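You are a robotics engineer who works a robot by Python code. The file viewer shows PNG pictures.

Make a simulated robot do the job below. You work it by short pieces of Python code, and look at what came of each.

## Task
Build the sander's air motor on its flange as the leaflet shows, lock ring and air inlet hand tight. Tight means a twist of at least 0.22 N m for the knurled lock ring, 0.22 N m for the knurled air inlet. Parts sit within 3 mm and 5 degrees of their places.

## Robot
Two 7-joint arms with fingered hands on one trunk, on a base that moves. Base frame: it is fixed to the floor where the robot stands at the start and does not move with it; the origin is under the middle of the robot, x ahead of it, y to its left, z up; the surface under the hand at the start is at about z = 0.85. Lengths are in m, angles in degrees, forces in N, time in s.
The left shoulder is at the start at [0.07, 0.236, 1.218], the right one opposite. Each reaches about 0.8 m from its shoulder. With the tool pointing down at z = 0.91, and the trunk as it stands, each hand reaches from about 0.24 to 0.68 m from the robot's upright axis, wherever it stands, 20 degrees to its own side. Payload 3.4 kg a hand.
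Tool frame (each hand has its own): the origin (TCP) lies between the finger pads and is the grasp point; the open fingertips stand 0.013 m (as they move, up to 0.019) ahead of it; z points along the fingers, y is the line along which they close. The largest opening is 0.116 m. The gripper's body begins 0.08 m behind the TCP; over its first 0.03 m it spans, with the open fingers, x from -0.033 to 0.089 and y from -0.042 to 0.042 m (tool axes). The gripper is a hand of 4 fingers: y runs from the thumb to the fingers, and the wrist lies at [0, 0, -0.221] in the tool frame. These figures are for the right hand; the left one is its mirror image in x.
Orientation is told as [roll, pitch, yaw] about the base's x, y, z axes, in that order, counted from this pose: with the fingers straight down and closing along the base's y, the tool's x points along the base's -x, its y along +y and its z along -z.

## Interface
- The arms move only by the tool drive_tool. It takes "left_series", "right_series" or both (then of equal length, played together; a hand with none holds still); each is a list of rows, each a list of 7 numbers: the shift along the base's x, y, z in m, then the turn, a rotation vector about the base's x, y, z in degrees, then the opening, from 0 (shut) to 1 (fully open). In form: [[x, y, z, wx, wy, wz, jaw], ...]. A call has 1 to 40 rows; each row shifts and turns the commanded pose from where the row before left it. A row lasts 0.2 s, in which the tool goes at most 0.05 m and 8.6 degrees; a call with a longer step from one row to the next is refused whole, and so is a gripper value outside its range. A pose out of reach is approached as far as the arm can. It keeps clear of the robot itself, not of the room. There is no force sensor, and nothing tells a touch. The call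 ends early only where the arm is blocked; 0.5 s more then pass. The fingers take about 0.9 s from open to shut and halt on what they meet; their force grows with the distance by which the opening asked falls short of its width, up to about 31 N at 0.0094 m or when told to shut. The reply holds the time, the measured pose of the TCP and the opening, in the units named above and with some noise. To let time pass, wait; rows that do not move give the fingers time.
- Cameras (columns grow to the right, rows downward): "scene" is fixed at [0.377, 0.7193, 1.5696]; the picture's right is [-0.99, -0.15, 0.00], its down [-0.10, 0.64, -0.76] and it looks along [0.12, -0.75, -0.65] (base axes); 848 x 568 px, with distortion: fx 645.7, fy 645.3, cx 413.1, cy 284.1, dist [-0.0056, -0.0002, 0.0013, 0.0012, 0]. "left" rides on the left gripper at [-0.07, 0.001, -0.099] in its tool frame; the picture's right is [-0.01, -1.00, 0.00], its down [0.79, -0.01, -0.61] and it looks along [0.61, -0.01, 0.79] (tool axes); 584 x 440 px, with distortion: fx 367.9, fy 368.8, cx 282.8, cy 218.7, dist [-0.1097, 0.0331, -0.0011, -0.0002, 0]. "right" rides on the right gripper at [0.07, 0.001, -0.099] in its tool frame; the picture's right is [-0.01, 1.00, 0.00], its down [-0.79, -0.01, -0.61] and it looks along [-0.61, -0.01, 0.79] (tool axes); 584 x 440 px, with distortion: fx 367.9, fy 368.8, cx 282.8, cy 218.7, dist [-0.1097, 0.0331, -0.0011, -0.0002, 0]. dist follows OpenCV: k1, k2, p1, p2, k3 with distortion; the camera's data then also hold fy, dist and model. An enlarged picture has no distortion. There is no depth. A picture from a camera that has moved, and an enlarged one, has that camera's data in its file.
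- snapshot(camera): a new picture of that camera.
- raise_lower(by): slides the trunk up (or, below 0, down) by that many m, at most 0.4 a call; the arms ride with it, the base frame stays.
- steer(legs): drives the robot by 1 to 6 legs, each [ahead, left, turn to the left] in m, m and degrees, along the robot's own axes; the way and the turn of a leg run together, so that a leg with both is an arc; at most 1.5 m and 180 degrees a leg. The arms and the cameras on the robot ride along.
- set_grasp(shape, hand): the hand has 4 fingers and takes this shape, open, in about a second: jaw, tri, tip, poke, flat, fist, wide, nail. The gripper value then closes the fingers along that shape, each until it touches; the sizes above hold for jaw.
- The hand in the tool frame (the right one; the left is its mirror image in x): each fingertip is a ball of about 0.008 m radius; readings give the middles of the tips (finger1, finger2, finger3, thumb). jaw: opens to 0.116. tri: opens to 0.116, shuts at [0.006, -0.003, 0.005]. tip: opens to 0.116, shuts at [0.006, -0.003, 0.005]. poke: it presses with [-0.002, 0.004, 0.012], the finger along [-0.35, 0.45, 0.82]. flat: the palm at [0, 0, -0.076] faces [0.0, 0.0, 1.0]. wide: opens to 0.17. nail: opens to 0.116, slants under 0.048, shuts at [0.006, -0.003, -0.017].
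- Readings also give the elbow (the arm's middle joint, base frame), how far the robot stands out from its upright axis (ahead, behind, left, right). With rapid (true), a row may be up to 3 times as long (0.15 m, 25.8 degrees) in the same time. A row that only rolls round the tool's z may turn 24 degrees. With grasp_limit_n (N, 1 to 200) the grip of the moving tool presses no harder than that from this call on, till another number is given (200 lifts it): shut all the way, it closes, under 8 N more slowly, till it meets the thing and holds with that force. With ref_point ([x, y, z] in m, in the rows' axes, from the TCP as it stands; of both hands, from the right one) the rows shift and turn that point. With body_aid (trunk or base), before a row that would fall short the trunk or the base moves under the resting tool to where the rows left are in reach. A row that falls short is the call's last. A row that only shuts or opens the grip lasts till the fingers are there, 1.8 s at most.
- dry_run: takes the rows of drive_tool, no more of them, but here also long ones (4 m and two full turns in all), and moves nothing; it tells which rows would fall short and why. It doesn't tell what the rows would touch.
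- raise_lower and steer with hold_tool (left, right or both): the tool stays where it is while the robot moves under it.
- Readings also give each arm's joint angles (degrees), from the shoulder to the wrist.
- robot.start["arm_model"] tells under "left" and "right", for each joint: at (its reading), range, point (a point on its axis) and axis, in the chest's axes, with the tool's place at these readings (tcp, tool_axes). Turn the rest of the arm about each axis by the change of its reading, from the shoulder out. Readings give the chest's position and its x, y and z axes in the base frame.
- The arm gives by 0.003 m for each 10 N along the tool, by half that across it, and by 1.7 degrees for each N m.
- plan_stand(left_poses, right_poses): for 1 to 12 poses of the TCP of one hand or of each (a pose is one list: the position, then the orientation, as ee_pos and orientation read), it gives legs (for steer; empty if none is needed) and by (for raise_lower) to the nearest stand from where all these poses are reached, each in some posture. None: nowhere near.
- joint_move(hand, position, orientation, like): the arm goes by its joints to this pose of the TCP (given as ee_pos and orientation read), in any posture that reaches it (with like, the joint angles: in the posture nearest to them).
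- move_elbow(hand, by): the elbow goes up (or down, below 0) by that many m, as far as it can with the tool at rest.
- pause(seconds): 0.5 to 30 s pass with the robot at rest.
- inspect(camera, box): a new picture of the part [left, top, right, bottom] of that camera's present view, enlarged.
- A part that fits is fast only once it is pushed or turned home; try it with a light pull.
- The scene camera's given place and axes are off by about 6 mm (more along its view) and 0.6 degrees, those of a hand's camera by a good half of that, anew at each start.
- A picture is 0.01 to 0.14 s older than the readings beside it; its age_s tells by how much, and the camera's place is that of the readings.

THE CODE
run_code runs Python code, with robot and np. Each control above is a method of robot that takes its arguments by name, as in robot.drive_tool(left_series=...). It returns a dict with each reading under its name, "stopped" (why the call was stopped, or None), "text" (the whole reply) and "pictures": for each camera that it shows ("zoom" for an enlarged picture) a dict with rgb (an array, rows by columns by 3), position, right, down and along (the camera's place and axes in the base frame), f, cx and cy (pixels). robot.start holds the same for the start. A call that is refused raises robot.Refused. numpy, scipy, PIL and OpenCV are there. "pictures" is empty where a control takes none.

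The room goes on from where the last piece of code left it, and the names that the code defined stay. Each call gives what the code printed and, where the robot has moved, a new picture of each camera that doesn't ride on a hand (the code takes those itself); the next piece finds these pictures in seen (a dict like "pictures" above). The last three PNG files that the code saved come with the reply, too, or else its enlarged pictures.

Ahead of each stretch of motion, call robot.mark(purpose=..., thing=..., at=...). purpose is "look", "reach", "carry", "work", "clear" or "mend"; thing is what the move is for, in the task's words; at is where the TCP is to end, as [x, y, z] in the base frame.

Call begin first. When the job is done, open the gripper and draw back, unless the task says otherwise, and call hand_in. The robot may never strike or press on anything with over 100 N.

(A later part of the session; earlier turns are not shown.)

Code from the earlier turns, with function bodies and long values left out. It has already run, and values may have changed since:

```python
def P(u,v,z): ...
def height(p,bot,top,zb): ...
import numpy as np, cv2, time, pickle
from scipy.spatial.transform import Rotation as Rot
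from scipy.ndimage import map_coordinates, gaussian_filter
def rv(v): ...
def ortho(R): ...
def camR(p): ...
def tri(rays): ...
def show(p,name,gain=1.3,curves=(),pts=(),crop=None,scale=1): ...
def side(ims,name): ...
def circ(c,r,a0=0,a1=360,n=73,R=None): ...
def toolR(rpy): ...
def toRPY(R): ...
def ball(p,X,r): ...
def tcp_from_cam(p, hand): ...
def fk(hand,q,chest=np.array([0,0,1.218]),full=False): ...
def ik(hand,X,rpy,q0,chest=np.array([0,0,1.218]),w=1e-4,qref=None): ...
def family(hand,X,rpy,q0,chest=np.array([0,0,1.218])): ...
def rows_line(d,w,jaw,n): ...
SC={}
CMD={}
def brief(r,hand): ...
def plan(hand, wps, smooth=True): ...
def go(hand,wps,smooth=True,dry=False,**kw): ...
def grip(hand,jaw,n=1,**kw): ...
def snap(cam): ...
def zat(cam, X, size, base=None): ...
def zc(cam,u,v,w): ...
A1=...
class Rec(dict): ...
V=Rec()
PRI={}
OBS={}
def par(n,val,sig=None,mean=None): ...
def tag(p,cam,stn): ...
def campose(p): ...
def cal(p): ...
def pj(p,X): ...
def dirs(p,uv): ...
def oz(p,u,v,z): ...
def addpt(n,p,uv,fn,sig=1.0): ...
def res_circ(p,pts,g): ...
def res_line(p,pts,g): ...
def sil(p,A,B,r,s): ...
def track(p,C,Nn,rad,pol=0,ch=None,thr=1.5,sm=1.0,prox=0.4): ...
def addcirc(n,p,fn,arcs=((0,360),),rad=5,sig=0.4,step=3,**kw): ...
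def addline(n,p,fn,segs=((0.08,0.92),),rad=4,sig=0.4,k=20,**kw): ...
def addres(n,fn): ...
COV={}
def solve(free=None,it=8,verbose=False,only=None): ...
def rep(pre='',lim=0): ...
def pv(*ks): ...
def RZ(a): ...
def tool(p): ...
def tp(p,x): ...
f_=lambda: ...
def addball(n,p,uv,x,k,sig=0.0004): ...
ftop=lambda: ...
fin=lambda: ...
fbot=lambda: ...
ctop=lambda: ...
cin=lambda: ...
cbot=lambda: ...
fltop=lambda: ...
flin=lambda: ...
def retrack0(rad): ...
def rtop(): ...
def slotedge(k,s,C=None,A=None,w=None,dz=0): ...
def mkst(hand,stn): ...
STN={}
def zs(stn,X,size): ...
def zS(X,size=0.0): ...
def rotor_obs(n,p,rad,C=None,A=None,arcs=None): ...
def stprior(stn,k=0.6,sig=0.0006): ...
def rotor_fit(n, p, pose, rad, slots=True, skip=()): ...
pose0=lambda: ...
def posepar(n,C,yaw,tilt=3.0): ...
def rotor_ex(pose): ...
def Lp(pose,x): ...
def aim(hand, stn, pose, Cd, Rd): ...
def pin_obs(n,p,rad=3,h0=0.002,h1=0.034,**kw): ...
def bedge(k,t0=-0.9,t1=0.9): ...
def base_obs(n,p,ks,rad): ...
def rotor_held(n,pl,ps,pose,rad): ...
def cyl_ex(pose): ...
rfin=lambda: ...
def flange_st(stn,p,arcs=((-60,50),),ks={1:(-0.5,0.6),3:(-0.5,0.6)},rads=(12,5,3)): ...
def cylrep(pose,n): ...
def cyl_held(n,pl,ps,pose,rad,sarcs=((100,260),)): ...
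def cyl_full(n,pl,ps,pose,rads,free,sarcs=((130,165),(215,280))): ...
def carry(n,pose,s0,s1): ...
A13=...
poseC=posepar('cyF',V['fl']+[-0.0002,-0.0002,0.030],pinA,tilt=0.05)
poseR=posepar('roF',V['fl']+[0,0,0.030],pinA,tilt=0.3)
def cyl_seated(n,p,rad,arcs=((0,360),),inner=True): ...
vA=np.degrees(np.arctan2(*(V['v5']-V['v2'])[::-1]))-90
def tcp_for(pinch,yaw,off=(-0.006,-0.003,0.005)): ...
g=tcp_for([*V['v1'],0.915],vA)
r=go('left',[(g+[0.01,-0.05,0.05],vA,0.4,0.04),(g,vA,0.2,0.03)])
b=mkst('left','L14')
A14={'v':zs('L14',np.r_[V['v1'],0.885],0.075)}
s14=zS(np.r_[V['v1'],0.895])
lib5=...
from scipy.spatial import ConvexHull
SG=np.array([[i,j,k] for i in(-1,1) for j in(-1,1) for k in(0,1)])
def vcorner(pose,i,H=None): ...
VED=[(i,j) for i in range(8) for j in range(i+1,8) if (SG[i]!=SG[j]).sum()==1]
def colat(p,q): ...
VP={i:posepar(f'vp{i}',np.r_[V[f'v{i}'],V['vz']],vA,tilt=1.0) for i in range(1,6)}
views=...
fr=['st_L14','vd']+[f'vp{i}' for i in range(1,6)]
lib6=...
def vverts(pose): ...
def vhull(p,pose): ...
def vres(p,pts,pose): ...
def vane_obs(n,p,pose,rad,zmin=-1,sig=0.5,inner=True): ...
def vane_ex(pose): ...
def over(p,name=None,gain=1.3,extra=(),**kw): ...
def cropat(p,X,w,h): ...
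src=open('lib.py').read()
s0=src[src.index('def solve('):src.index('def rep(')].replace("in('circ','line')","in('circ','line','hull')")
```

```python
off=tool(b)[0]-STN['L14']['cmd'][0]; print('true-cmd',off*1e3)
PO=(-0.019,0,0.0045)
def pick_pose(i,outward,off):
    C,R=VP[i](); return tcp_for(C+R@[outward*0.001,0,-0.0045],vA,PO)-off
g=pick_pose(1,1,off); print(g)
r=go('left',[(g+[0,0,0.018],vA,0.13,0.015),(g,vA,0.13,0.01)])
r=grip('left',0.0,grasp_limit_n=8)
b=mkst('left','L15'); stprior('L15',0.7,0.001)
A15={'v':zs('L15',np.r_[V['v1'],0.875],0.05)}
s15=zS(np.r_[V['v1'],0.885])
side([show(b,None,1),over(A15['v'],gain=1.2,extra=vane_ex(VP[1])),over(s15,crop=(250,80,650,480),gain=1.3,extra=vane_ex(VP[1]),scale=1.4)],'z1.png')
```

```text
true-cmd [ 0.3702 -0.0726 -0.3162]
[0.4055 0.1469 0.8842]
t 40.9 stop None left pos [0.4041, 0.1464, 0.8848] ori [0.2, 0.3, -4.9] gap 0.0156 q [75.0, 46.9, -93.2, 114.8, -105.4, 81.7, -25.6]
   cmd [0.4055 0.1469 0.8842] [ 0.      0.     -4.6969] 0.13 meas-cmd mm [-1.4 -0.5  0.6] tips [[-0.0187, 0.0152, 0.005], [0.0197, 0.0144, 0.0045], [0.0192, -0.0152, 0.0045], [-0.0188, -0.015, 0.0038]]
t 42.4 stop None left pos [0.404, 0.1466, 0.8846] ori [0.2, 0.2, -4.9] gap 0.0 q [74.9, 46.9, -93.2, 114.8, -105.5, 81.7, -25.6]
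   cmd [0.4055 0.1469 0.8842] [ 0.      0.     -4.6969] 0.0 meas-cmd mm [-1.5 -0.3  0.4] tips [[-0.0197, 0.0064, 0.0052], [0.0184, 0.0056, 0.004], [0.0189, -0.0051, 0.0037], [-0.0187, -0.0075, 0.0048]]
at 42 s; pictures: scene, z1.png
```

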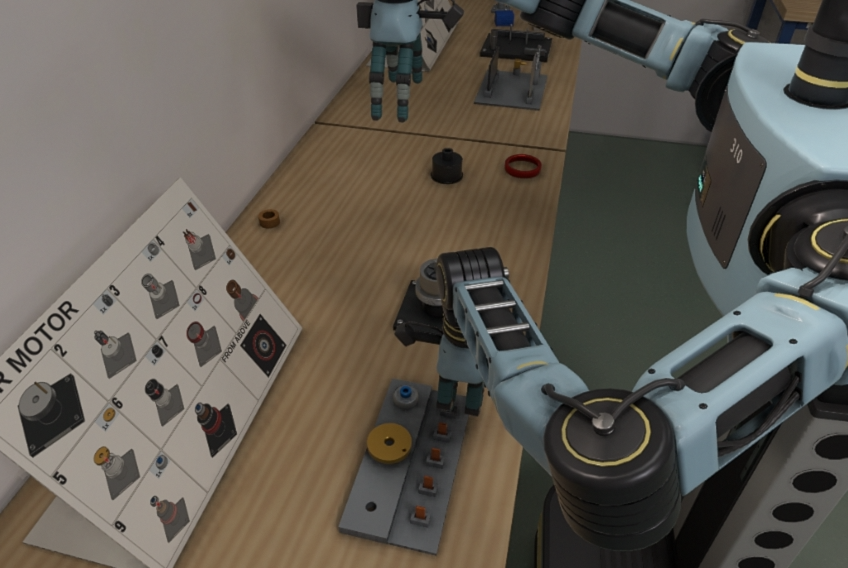

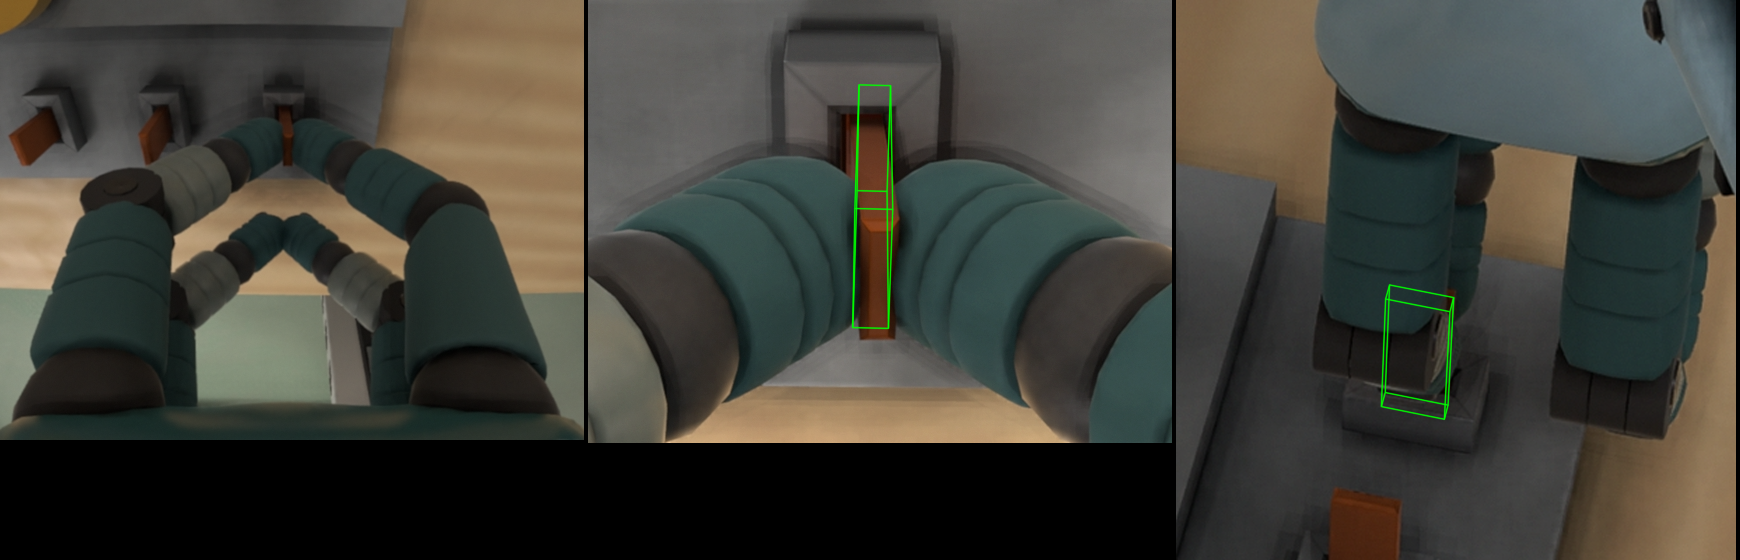

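```python
solve()
SLOT=lambda k:np.degrees(V['roF'][5])+72*k
def slot_target(k,rad,hb,flip=False):
    # vane top centre and rotation, bottom hb above the rotor top
    a=np.radians(SLOT(k)); C=V['roF'][:3]+RZ(a)@[rad,0,0]+[0,0,hb+V['vd'][2]]; return C,RZ(a+(np.pi if flip else 0))
def wrap(a): return (a+180)%360-180
def carry_vane(k,flip,outward,rad=0.0126):
    yaw=wrap(SLOT(k)+(180 if flip else 0)); C,R=slot_target(k,rad,0.025,flip)
    H=tcp_for(C+R@[outward*0.001,0,-0.0045],yaw,PO); p0=CMD['left'][0].copy(); y0=CMD['left'][1][2]
    d=H[:2]-p0[:2]; u=d/np.linalg.norm(d)
    w=[(p0+[0,0,0.014],None,0,0.007),(p0+[0,0,0.035],None,0,0.02),(np.r_[p0[:2]+u*0.09,H[2]+0.002],y0+(yaw-y0)*0.09/np.linalg.norm(d),0,0.04),(np.r_[H[:2]-u*0.03,H[2]+0.005],yaw,0,0.04),(H,yaw,0,0.02)]
    t=go('left',w,dry=True)
    assert 'every row is in reach' in t
    return go('left',w)
robot.mark(purpose='carry',thing='vane 1',at=list(tcp_for(slot_target(1,0.0136,-0.016)[0],SLOT(1),PO)))
r=carry_vane(1,False,1)
b=mkst('left','L16'); stprior('L16',0.7,0.001)
def vane_pics(stn):
    b=STN[stn]['base']; X=tp(b,[-0.019,0,0.012])
    return {'v':zs(stn,X,0.045),'cy':zs(stn,V['fl']+[0,0,0.026],0.10),'S':zS(V['fl']+[0,0,0.04])}
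def vane_nom(n,stn,outward):
    X,R=tool(STN[stn]['base']); return posepar(n,X+R@[-0.019+outward*0.001,0,0],toRPY(R)[2],tilt=4)
A16=vane_pics('L16'); pv16=vane_nom('vh16','L16',1)
side([over(A16['cy'],gain=1.2,extra=cyl_ex(poseC)[:3]),over(A16['v'],gain=1.2,extra=vane_ex(pv16),crop=(140,0,450,443),scale=1.3),over(A16['S'],crop=(250,80,600,450),gain=1.5,extra=vane_ex(pv16),scale=1.6)],'z1.png')
```

```text
12 rows: every row is in reach
t 46.1 stop None left pos [0.4617, -0.0636, 0.9932] ori [-0.1, 0.0, -23.3] gap 0.0 q [86.8, 2.7, -85.8, 76.5, -94.2, 93.1, -39.6]
   cmd [ 0.4631 -0.0632  0.9939] [  0.       0.     -23.0949] 0.0 meas-cmd mm [-1.4 -0.4 -0.7] tips [[-0.0197, 0.0064, 0.0052], [0.0184, 0.0056, 0.004], [0.0189, -0.0051, 0.0037], [-0.0187, -0.0075, 0.0048]]
at 46 s; pictures: scene, z1.png
```

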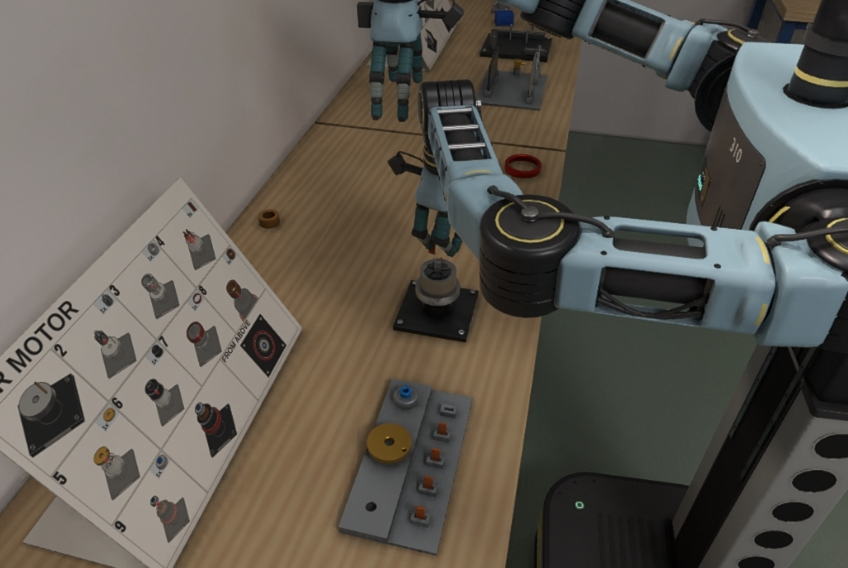

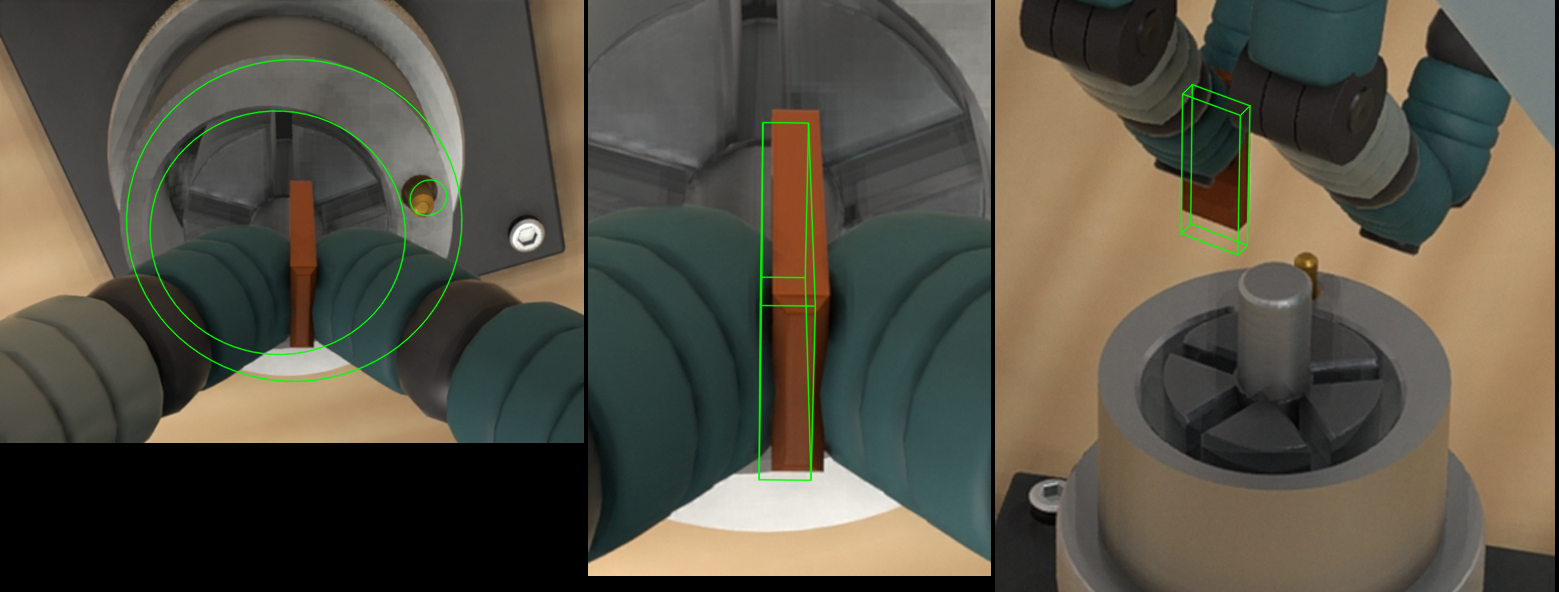

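```python
lib7=r'''
def clean(n,dd=4):
    if n not in OBS: return
    o=OBS[n]; p=o['p']; pts=o['pts']; ok=np.ones(len(pts),bool)
    for e in((dd,0),(-dd,0),(0,dd),(0,-dd)):
        c=colat(p,pts+e); ok&=(c[:,1]<1.15*c[:,0]+1)&(c[:,0]<1.75*c[:,1])
    pts=pts[ok]
    if len(pts)<4: OBS.pop(n); return
    o['pts']=pts; o['res']=lambda:res_circ(p,pts,o['fn']())
def cyl_station(stn,p,rads=(12,6,3,2),span=95):
    o,_=campose(p); C,R=poseC(); v=R.T@(o-C); az=np.degrees(np.arctan2(v[1],v[0])); azw=az+np.degrees(V['cyF'][5])
    F=lambda x,r:(lambda:(Lp(poseC,x),r,poseC()[1]))
    for rad in rads:
        n='cs_'+stn
        addcirc(n+'_i',p,F([-0.003,0,0],0.0222),rad=rad,arcs=((az-span,az+span),),pol=1,prox=0.2); clean(n+'_i')
        addcirc(n+'_t',p,F([0,0,0],0.0290),rad=min(rad,6),arcs=((az-70,az+70),),pol=1,ch=(1,0,-1.1),thr=0.6); clean(n+'_t')
        addcirc(n+'_f',p,fltop,rad=min(rad,6),arcs=((azw-60,azw+60),),pol=1,ch=(1,0,-1.2)); clean(n+'_f')
        if rad<=3 and abs(wrap(az))<115 and abs(wrap(az))>25:
            addcirc(n+'_h',p,F([0.0238,0,0],0.00307),rad=rad,step=10,arcs=((az-90,az+90),),pol=1)
        solve(free=['st_'+stn])
def vane_fit(n,A,pose,rads=(10,6,3,2),free=(),useS=True):
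    for rad in rads:
        vane_obs(n+'L',A['v'],pose,rad*1.3)
        if useS: vane_obs(n+'S',A['S'],pose,rad)
        solve(free=[n]+list(free))
def vane_rep(n,pose,k,flip=False):
    C,R=pose(); Q=RZ(np.radians(SLOT(k))); bot=Q.T@(C+R@[0,0,-V['vd'][2]]-V['roF'][:3]); top=Q.T@(C-V['roF'][:3])
    e=Rot.from_matrix(Q.T@R@RZ(np.pi if flip else 0)).as_rotvec(degrees=True)
    print('slot frame (radial,side,up) mm: bottom',np.round(bot*1e3,2),'top',np.round(top*1e3,2),'rot deg',np.round(e,2),'sd',np.round(COV[n][:3]*1e3,2),np.round(np.degrees(COV[n][3:]),2))
    return bot
def vane_show(A,pose,name='z1.png'):
    C,R=pose(); M=C+R@[0,0,-0.014]
    side([over(A['cy'],gain=1.2),over(A['v'],gain=1.2,crop=(170,0,420,443),scale=1.3),over(A['S'],crop=cropat(A['S'],M-[0,0,0.008],240,240),gain=1.5,scale=2.4)],name)
'''
open('lib.py','a').write(lib7); exec(lib7)
cyl_station('L16',A16['cy']); pv16=vane_nom('vh16','L16',1); V['vh16'][:3]+=RZ(np.radians(SLOT(1)))@[0.0006,-0.0007,0]
PRI['vd']=(np.array([0.0108,0.003,0.029]),np.array([.0001,.0001,.002]))
V['vd'][2]=0.028
vane_fit('vh16',A16,pv16,free=['vd']); solve(free=['vh16','vd','st_L16'])
rep('cs_L16'); rep('vh16'); pv('vd'); vane_rep('vh16',pv16,1); print('tool-cmd',(tool(b)[0]-STN['L16']['cmd'][0])*1e3)
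X,R=tool(b); print('in tool',R.T@(pv16()[0]-X)*1e3)
vane_show(A16,pv16)
```

```text
cs_L16_i:n50 +0.32/0.34; cs_L16_t:n38 +0.09/0.14; cs_L16_f:n21 -0.48/0.51; cs_L16_h:n18 -0.01/0.10
vh16L_h:n72 -0.03/0.11; vh16L_in:n6 -0.55/0.55; vh16S_h:n36 -0.08/0.14
vd [10.78  3.   29.18] +- [0.02 0.01 0.26]
slot frame (radial,side,up) mm: bottom [13.02 -2.06 26.63] top [12.99 -2.06 55.81] rot deg [ 0.01 -0.06 -0.26] sd [0.12 0.09 0.25] [0.15 0.29 0.21]
tool-cmd [-1.4053 -0.8914  0.1923]
in tool [-19.3323  -0.6842  -1.3919]
at 46 s; pictures: z1.png
```

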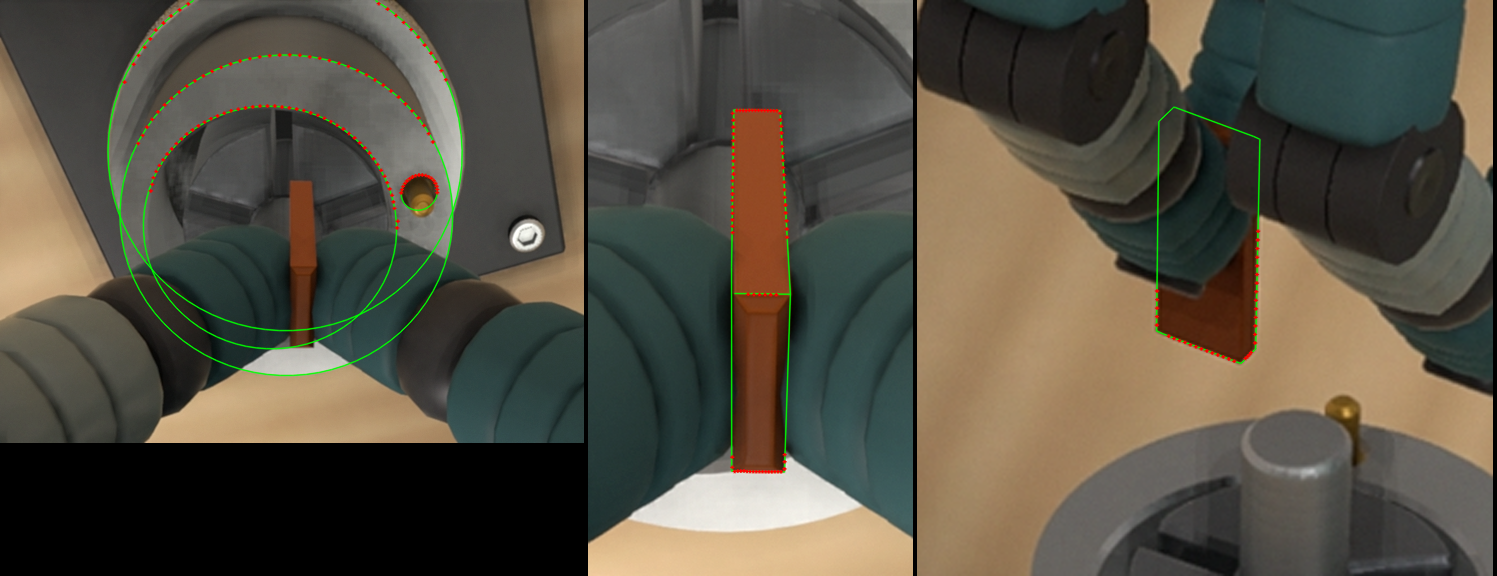

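```python
def vane_step(s0,n0,pose0,s1,n1,k,rad,hb,flip=False,useS=True):
    C,R=slot_target(k,rad,hb,flip); Xc,oc=aim('left',s0,pose0,C,R); p0=CMD['left'][0]
    dz=p0[2]-Xc[2]
    r=go('left',[(Xc+[0,0,dz*0.65],oc,0,0.008),(Xc,oc,0,0.008 if hb>0 else 0.004)])
    b=mkst('left',s1); stprior(s1,0.7,0.001); A=vane_pics(s1); cyl_station(s1,A['cy'])
    pose=carry(n1,pose0,s0,s1); 
    Xa=V[n1].copy(); vane_fit(n1,A,pose,rads=(4,3,2),free=['st_'+s1],useS=useS); print('moved in hand mm',(V[n1][:3]-Xa[:3])*1e3)
    rep('cs_'+s1); rep(n1); bot=vane_rep(n1,pose,k,flip); print('tool-cmd',(tool(b)[0]-STN[s1]['cmd'][0])*1e3); vane_show(A,pose)
    return A,pose,bot
A17,pv17,bot=vane_step('L16','vh16',pv16,'L17','vh17',1,0.0126,0.0025)
```

```text
t 47.4 stop None left pos [0.4624, -0.0611, 0.9687] ori [0.1, 0.2, -22.7] gap 0.0 q [84.7, 3.0, -87.5, 76.3, -95.7, 90.9, -39.6]
   cmd [ 0.4635 -0.0612  0.9698] [ -0.0108   0.0554 -22.8351] 0.0 meas-cmd mm [-1.1  0.1 -1.1] tips [[-0.0197, 0.0064, 0.0052], [0.0184, 0.0056, 0.004], [0.0189, -0.0051, 0.0037], [-0.0187, -0.0075, 0.0048]]
moved in hand mm [-0.1787  0.0342 -0.346 ]
cs_L17_i:n39 +0.41/0.42; cs_L17_t:n38 +0.03/0.14; cs_L17_f:n21 -0.46/0.50; cs_L17_h:n18 +0.12/0.13
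vh17L_h:n71 -0.06/0.24; vh17L_in:n6 +0.31/0.31; vh17S_h:n35 +0.08/0.34
slot frame (radial,side,up) mm: bottom [12.75  1.2   2.28] top [12.7   1.05 31.46] rot deg [ 0.3  -0.11 -0.36] sd [0.06 0.06 0.06] [0.1  0.11 0.23]
tool-cmd [-0.7336 -0.0195  0.2705]
at 47 s; pictures: scene, z1.png
```

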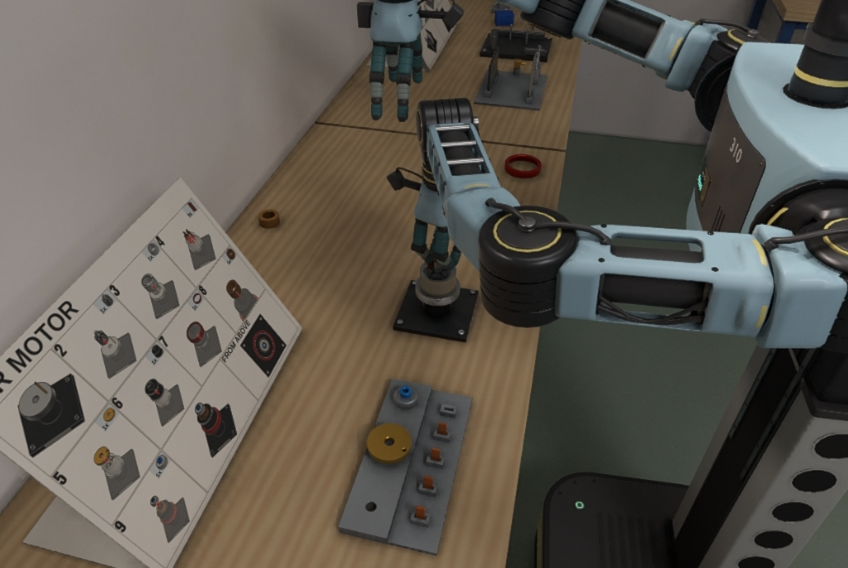

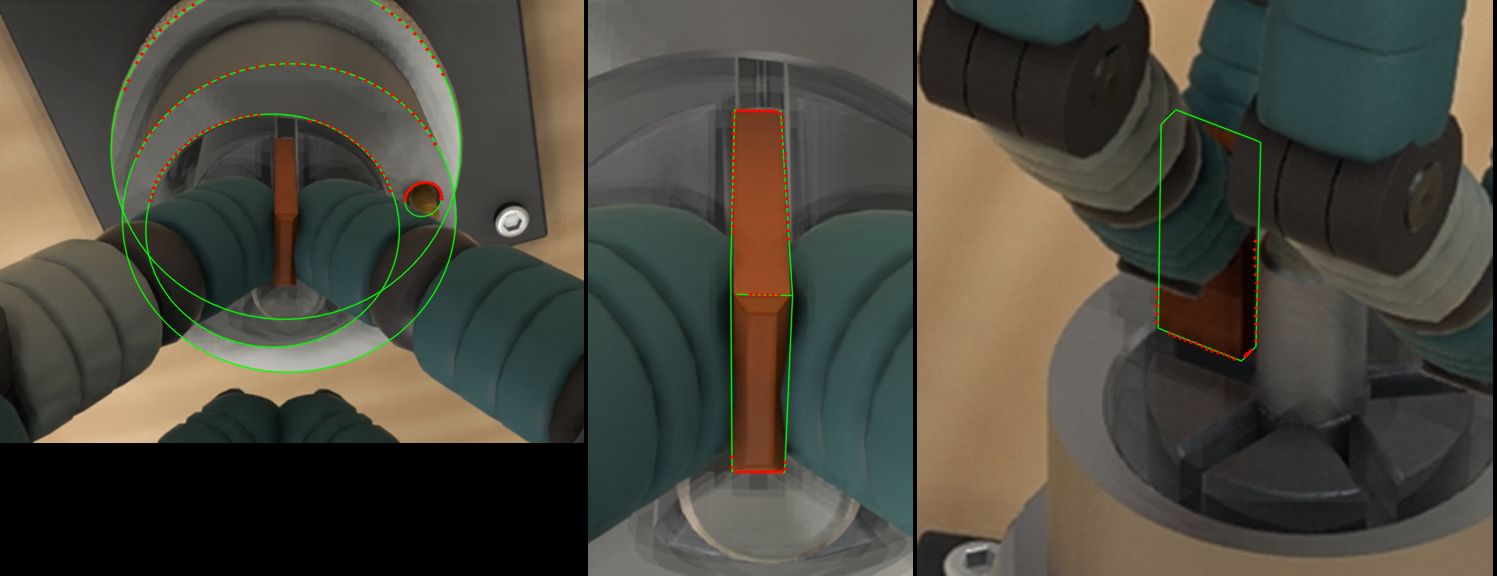

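```python
def slots_ex(w=None):
    C,R=poseR(); w=w or V['sw'][0]
    return [np.array([C+R@RZ(np.radians(72*k))@[r,s*w,0] for r in(.0075,.0175)]) for k in range(5) for s in(-1,1)]+[circ(C,V['roR'][0])]
def enh(p,lo=30,hi=130):
    q=dict(p); q['rgb']=np.clip((p['rgb'].astype(float)-lo)*255/(hi-lo),0,255).astype(np.uint8); return q
ims=[]
for A in(A16,A17):
    p=A['v']; ims.append(show(enh(p),None,1,curves=[pj(p,e) for e in slots_ex()],crop=(80,0,510,260),scale=2.2))
side(ims,'z1.png')
p=A13['ro']; show(enh(p,20,130),'z2.png',1,curves=[pj(p,e) for e in slots_ex()],crop=(130,50,460,360),scale=3)
print(np.degrees(V['roF'][3:]),(V['roF'][:3]-V['cyF'][:3])*1e3)
```

```text
[  0.0637  -0.093  -95.0949] [ 0.0945  0.0238 -0.327 ]
at 47 s; pictures: z1.png, z2.png
```

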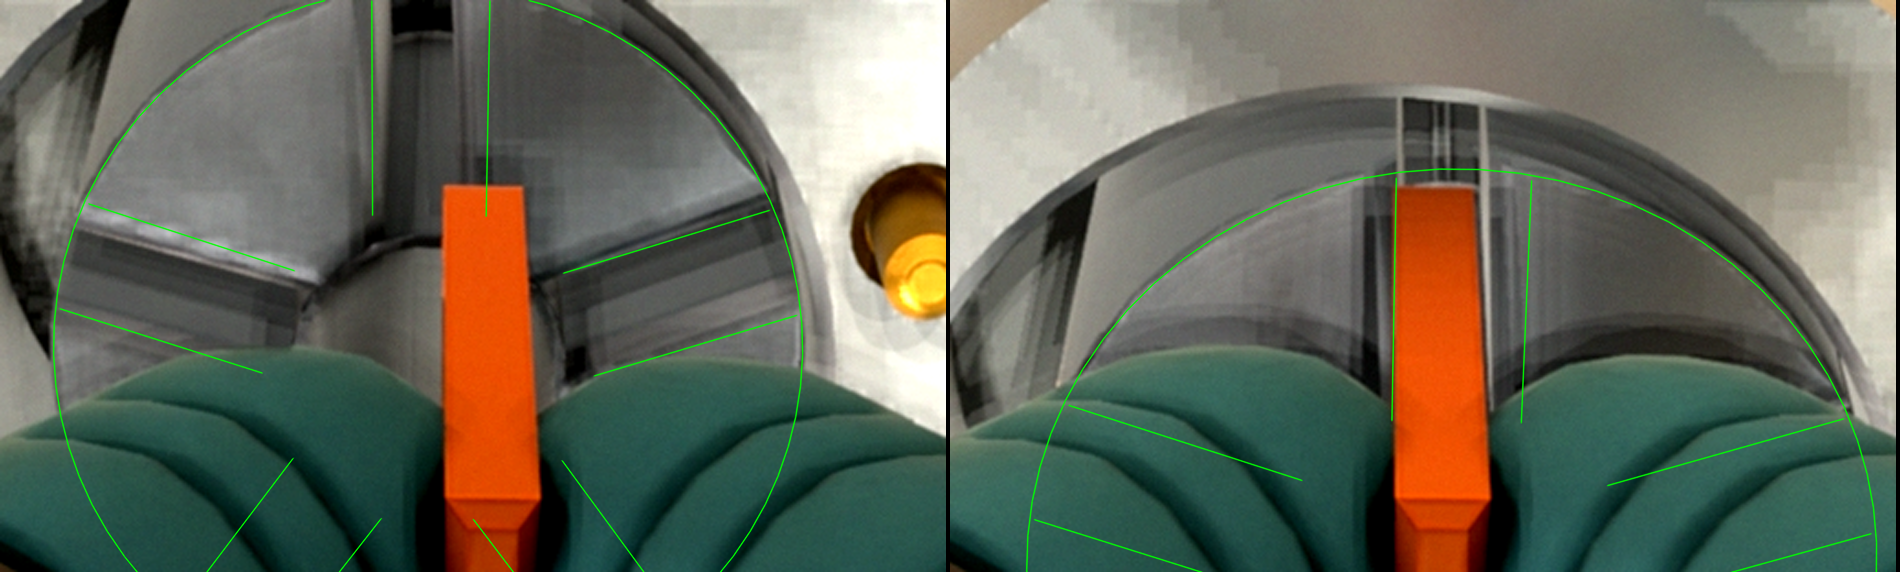

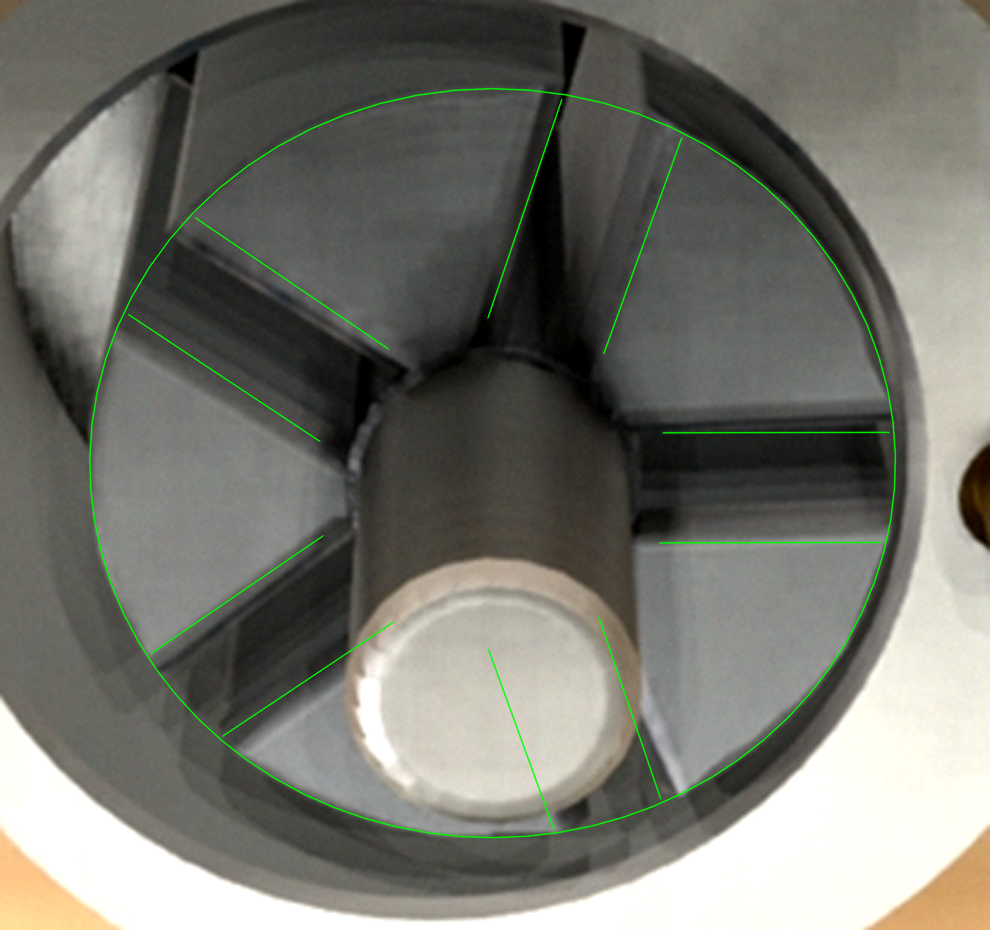

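```python
def topview(p,C,half=0.024,n=600,ang=0):
    g=np.linspace(-half,half,n); xx,yy=np.meshgrid(g,-g); X=np.array(C)+np.c_[xx.ravel(),yy.ravel(),0*xx.ravel()]@RZ(ang).T
    U=pj(p,X).astype(np.float32).reshape(n,n,2); return cv2.remap(p['rgb'],U[...,0],U[...,1],cv2.INTER_CUBIC)
def tv_slots(p,A,w=0.0032,lo=25,hi=125,n=620,half=0.021):
    im=topview(p,V['roF'][:3],half,n); q=enh({'rgb':im},lo,hi); f=lambda P:np.c_[(P[:,0]+half)/(2*half)*(n-1),(half-P[:,1])/(2*half)*(n-1)]
    cs=[f(np.array([RZ(np.radians(A+72*k))@[r,s*w,0] for r in rr])) for k in range(5) for s in(-1,1) for rr in((.0075,.0105),(.0145,.0175))]+[f(circ([0,0,0],0.0177))]
    return show(q,None,1,curves=cs)
side([tv_slots(A13['ro'],-92.8),tv_slots(A16['cy'],-92.8,hi=140),tv_slots(A16['S'],-92.8,lo=10,hi=80)],'z1.png')
```

```text
at 47 s; pictures: z1.png
```

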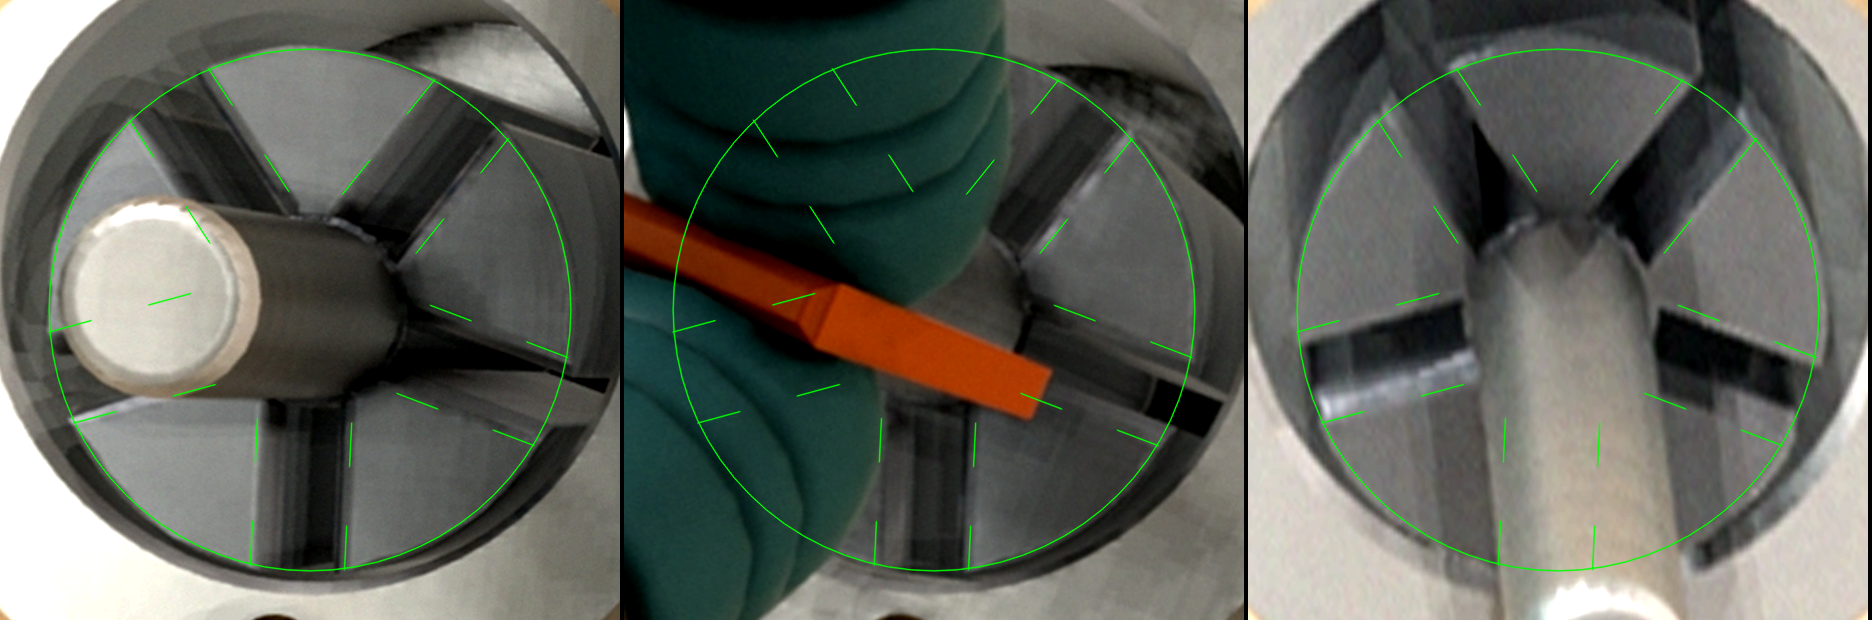

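```python
for k in [k for k in OBS if k.startswith('rF_L13_s') and not k.startswith('rF_L13_sil')]: OBS.pop(k)
V['roF'][5]=np.radians(-92.7); PRI['roF'][0][5]=V['roF'][5]; PRI['roF'][1][5]=1e-4
C,R=poseR()
ex=cyl_ex(poseC)+[circ(C,0.0177),circ(C+[0,0,0.019],0.006),circ(*fltop()),circ(np.r_[V['pin'],V['fl'][2]+V['pinh'][0]],0.001)]
a1=over(A16['S'],extra=ex,crop=cropat(A16['S'],C-[0,0,0.008],330,330),scale=3,gain=1.7)
a2=over(A17['cy'],extra=ex,crop=(90,0,490,330),scale=2.3,gain=1.4)
side([a1,a2],'z1.png')
```

```text
at 47 s; pictures: z1.png
```

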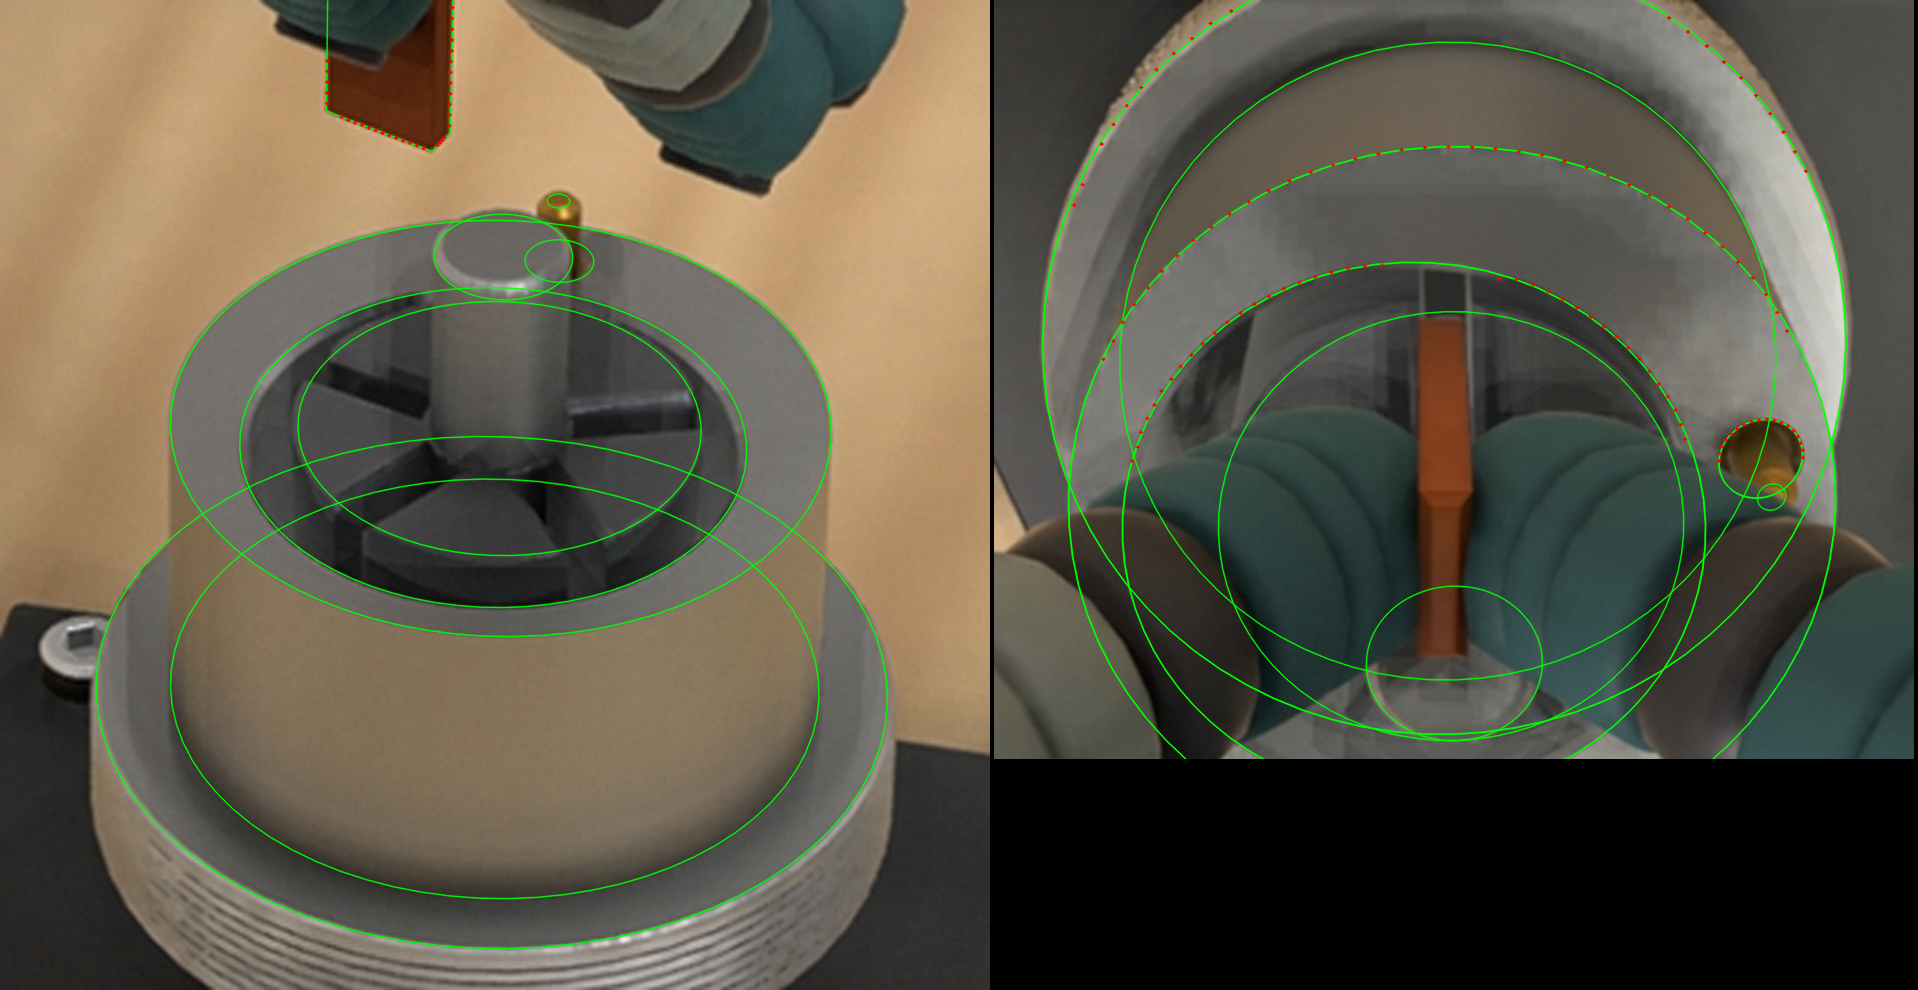

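```python
for k in [k for k in OBS if k.startswith('rF_')]: OBS.pop(k)
V['roF'][:3]=V['fl']+[0,0,0.029]; V['roF'][3:5]=0; PRI['roF'][0][:5]=V['roF'][:5]; PRI['roF'][1][3:5]=1e-4
par('shR2',0.0058,0.0003); par('roR2',0.0178,0.0003)
for rad in(3,2):
    for n,p in(('L13',A13['ro']),('S',A16['S'])):
        for s in(-1,1): addline(f'rF_{n}{s}',p,lambda s=s,p=p:sil(p,V['roF'][:3]+[0,0,0.005],V['roF'][:3]+[0,0,0.018],V['shR2'][0],s),rad=rad,thr=1.0)
    a=-92.7
    addcirc('rF_Sa',A16['S'],lambda:(V['roF'][:3],V['roR2'][0]),arcs=((a+160,a+200),(a+88,a+125),(a+232,a+268)),rad=rad,pol=-1,thr=0.7)
    addcirc('rF_La',A13['ro'],lambda:(V['roF'][:3],V['roR2'][0]),arcs=((a+160,a+200),(a+88,a+125),(a+232,a+250)),rad=rad,pol=-1,thr=0.7)
    solve(free=['roF','shR2','roR2'])
rep('rF'); print((V['roF'][:3]-V['fl'])*1e3); pv('shR2','roR2')
vane_rep('vh17',pv17,1)
side([tv_slots(A13['ro'],-92.7,0.003),tv_slots(A17['v'],-92.7,0.003,hi=140),tv_slots(A16['S'],-92.7,0.003,lo=10,hi=80)],'z1.png')
```

```text
rF_L13-1:n15 +0.78/0.95; rF_L131:n20 -0.25/0.25; rF_S-1:n19 -0.83/0.83; rF_S1:n20 +0.49/0.49; rF_Sa:n34 +0.32/0.36; rF_La:n30 -0.24/0.53
[-0.114   0.0131 29.4959]
shR2 [5.78] +- [0.02]
roR2 [17.77] +- [0.03]
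slot frame (radial,side,up) mm: bottom [12.83  0.44  2.47] top [12.76  0.29 31.65] rot deg [ 0.3  -0.11 -2.75] sd [0.06 0.06 0.06] [0.1  0.11 0.23]
at 47 s; pictures: z1.png
```

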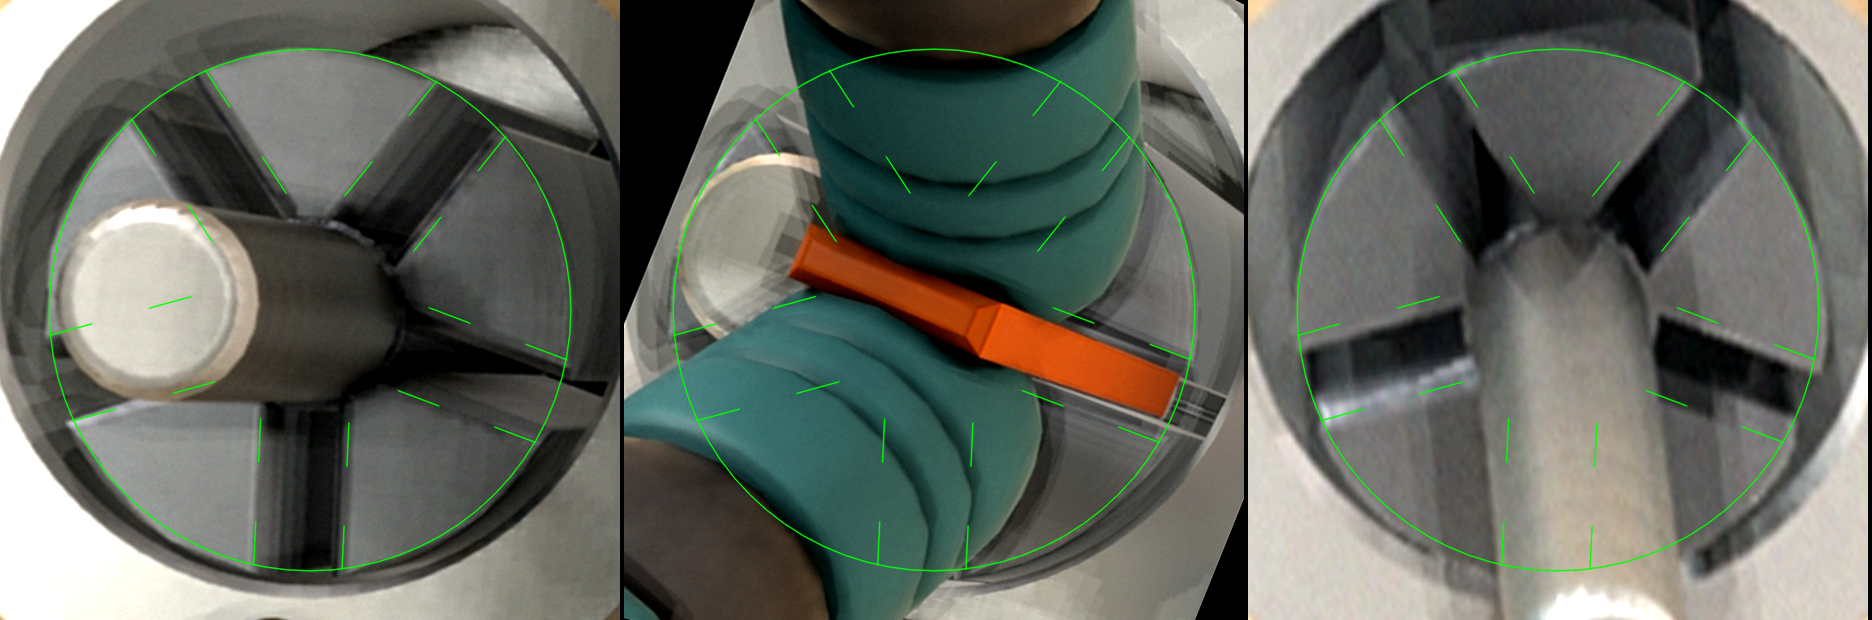

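```python
def vane_insert(s0,pose0,s1,n1,k,rad,hb,flip=False,useS=False):
    C,R=slot_target(k,rad,hb,flip); Xc,oc=aim('left',s0,pose0,C,R); p0=CMD['left'][0]
    r=go('left',[(np.r_[Xc[:2],p0[2]-0.001],oc,0,0.001,2.0),(Xc,oc,0,0.003)])
    b=mkst('left',s1); stprior(s1,0.7,0.001); A=vane_pics(s1); cyl_station(s1,A['cy'],rads=(8,4,2),span=70)
    pose=carry(n1,pose0,s0,s1); Xa=V[n1].copy(); PRI[n1]=(Xa.copy(),np.array([.001]*3+[.05]*3)); vane_fit(n1,A,pose,rads=(5,3,2),useS=useS); print('moved in hand mm',(V[n1][:3]-Xa[:3])*1e3)
    bot=vane_rep(n1,pose,k,flip); print('tool-cmd',(tool(b)[0]-STN[s1]['cmd'][0])*1e3); vane_show(A,pose)
    return A,pose,bot
A18,pv18,bot=vane_insert('L17',pv17,'L18','vh18',1,0.0126,-0.010)
```

```text
t 49.2 stop None left pos [0.4628, -0.0629, 0.9564] ori [-0.4, 0.1, -20.3] gap 0.0 q [83.5, 3.0, -88.2, 76.1, -96.6, 89.4, -37.2]
   cmd [ 0.4629 -0.0623  0.9573] [ -0.3098   0.1648 -20.0843] 0.0 meas-cmd mm [-0.1 -0.6 -0.9] tips [[-0.0197, 0.0064, 0.0052], [0.0184, 0.0056, 0.004], [0.0189, -0.0051, 0.0037], [-0.0194, -0.0068, 0.003]]
moved in hand mm [0.0694 0.0183 0.0091]
slot frame (radial,side,up) mm: bottom [13.74 -0.55 -9.25] top [13.42 -0.49 19.93] rot deg [-0.12 -0.62  0.37] sd [0.34 0.09 0.68] [0.37 0.84 0.26]
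tool-cmd [-0.1509 -0.6541  0.9383]
at 49 s; pictures: scene, z1.png
```

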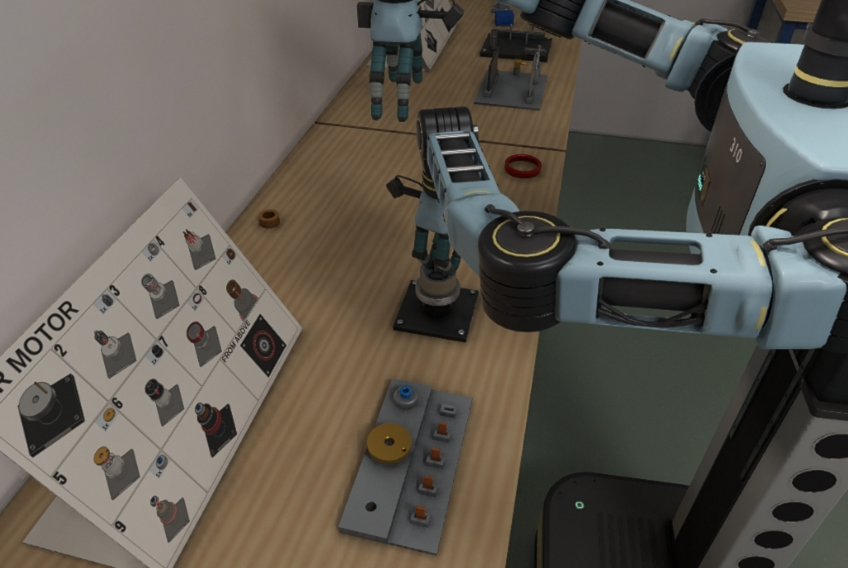

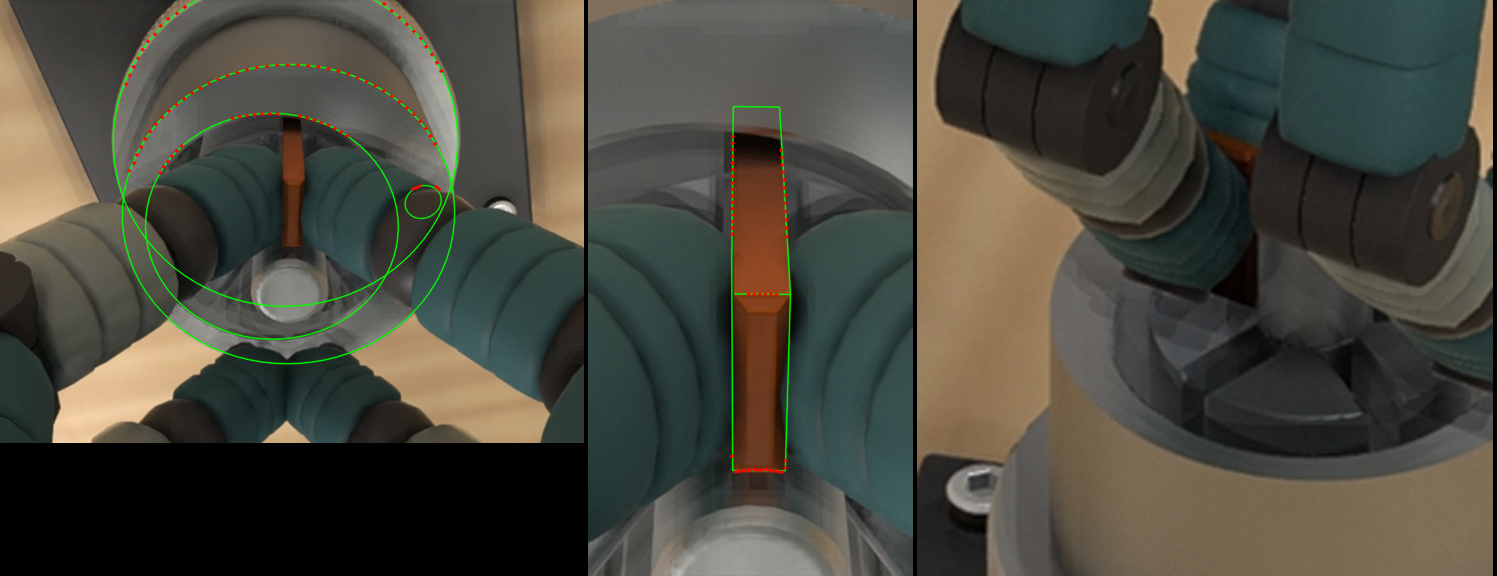

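```python
robot.mark(purpose='clear',thing='vane 1',at=list(CMD['left'][0]+[0,0,0.03]))
r=grip('left',0.09)
b=mkst('left','L19'); V['st_L19'][:]=V['st_L18']; V['st_L19'][:3]+=STN['L18']['base']['o']-b['o']
A19=vane_pics('L19')
side([show(A19['cy'],None,1.4),show(A19['v'],None,1.4),show(A19['S'],None,1.6,crop=cropat(A19['S'],V['roF'][:3],260,260),scale=2)],'z1.png')
```

```text
t 50.6 stop None left pos [0.4627, -0.063, 0.9563] ori [-0.4, 0.1, -20.3] gap 0.0103 q [83.5, 3.0, -88.2, 76.1, -96.6, 89.4, -37.3]
   cmd [ 0.4629 -0.0623  0.9573] [ -0.3098   0.1648 -20.0843] 0.09 meas-cmd mm [-0.2 -0.7 -1. ] tips [[-0.0194, 0.0125, 0.0049], [0.0189, 0.0124, 0.0034], [0.0192, -0.0124, 0.0045], [-0.0188, -0.0134, 0.0045]]
at 51 s; pictures: scene, z1.png
```

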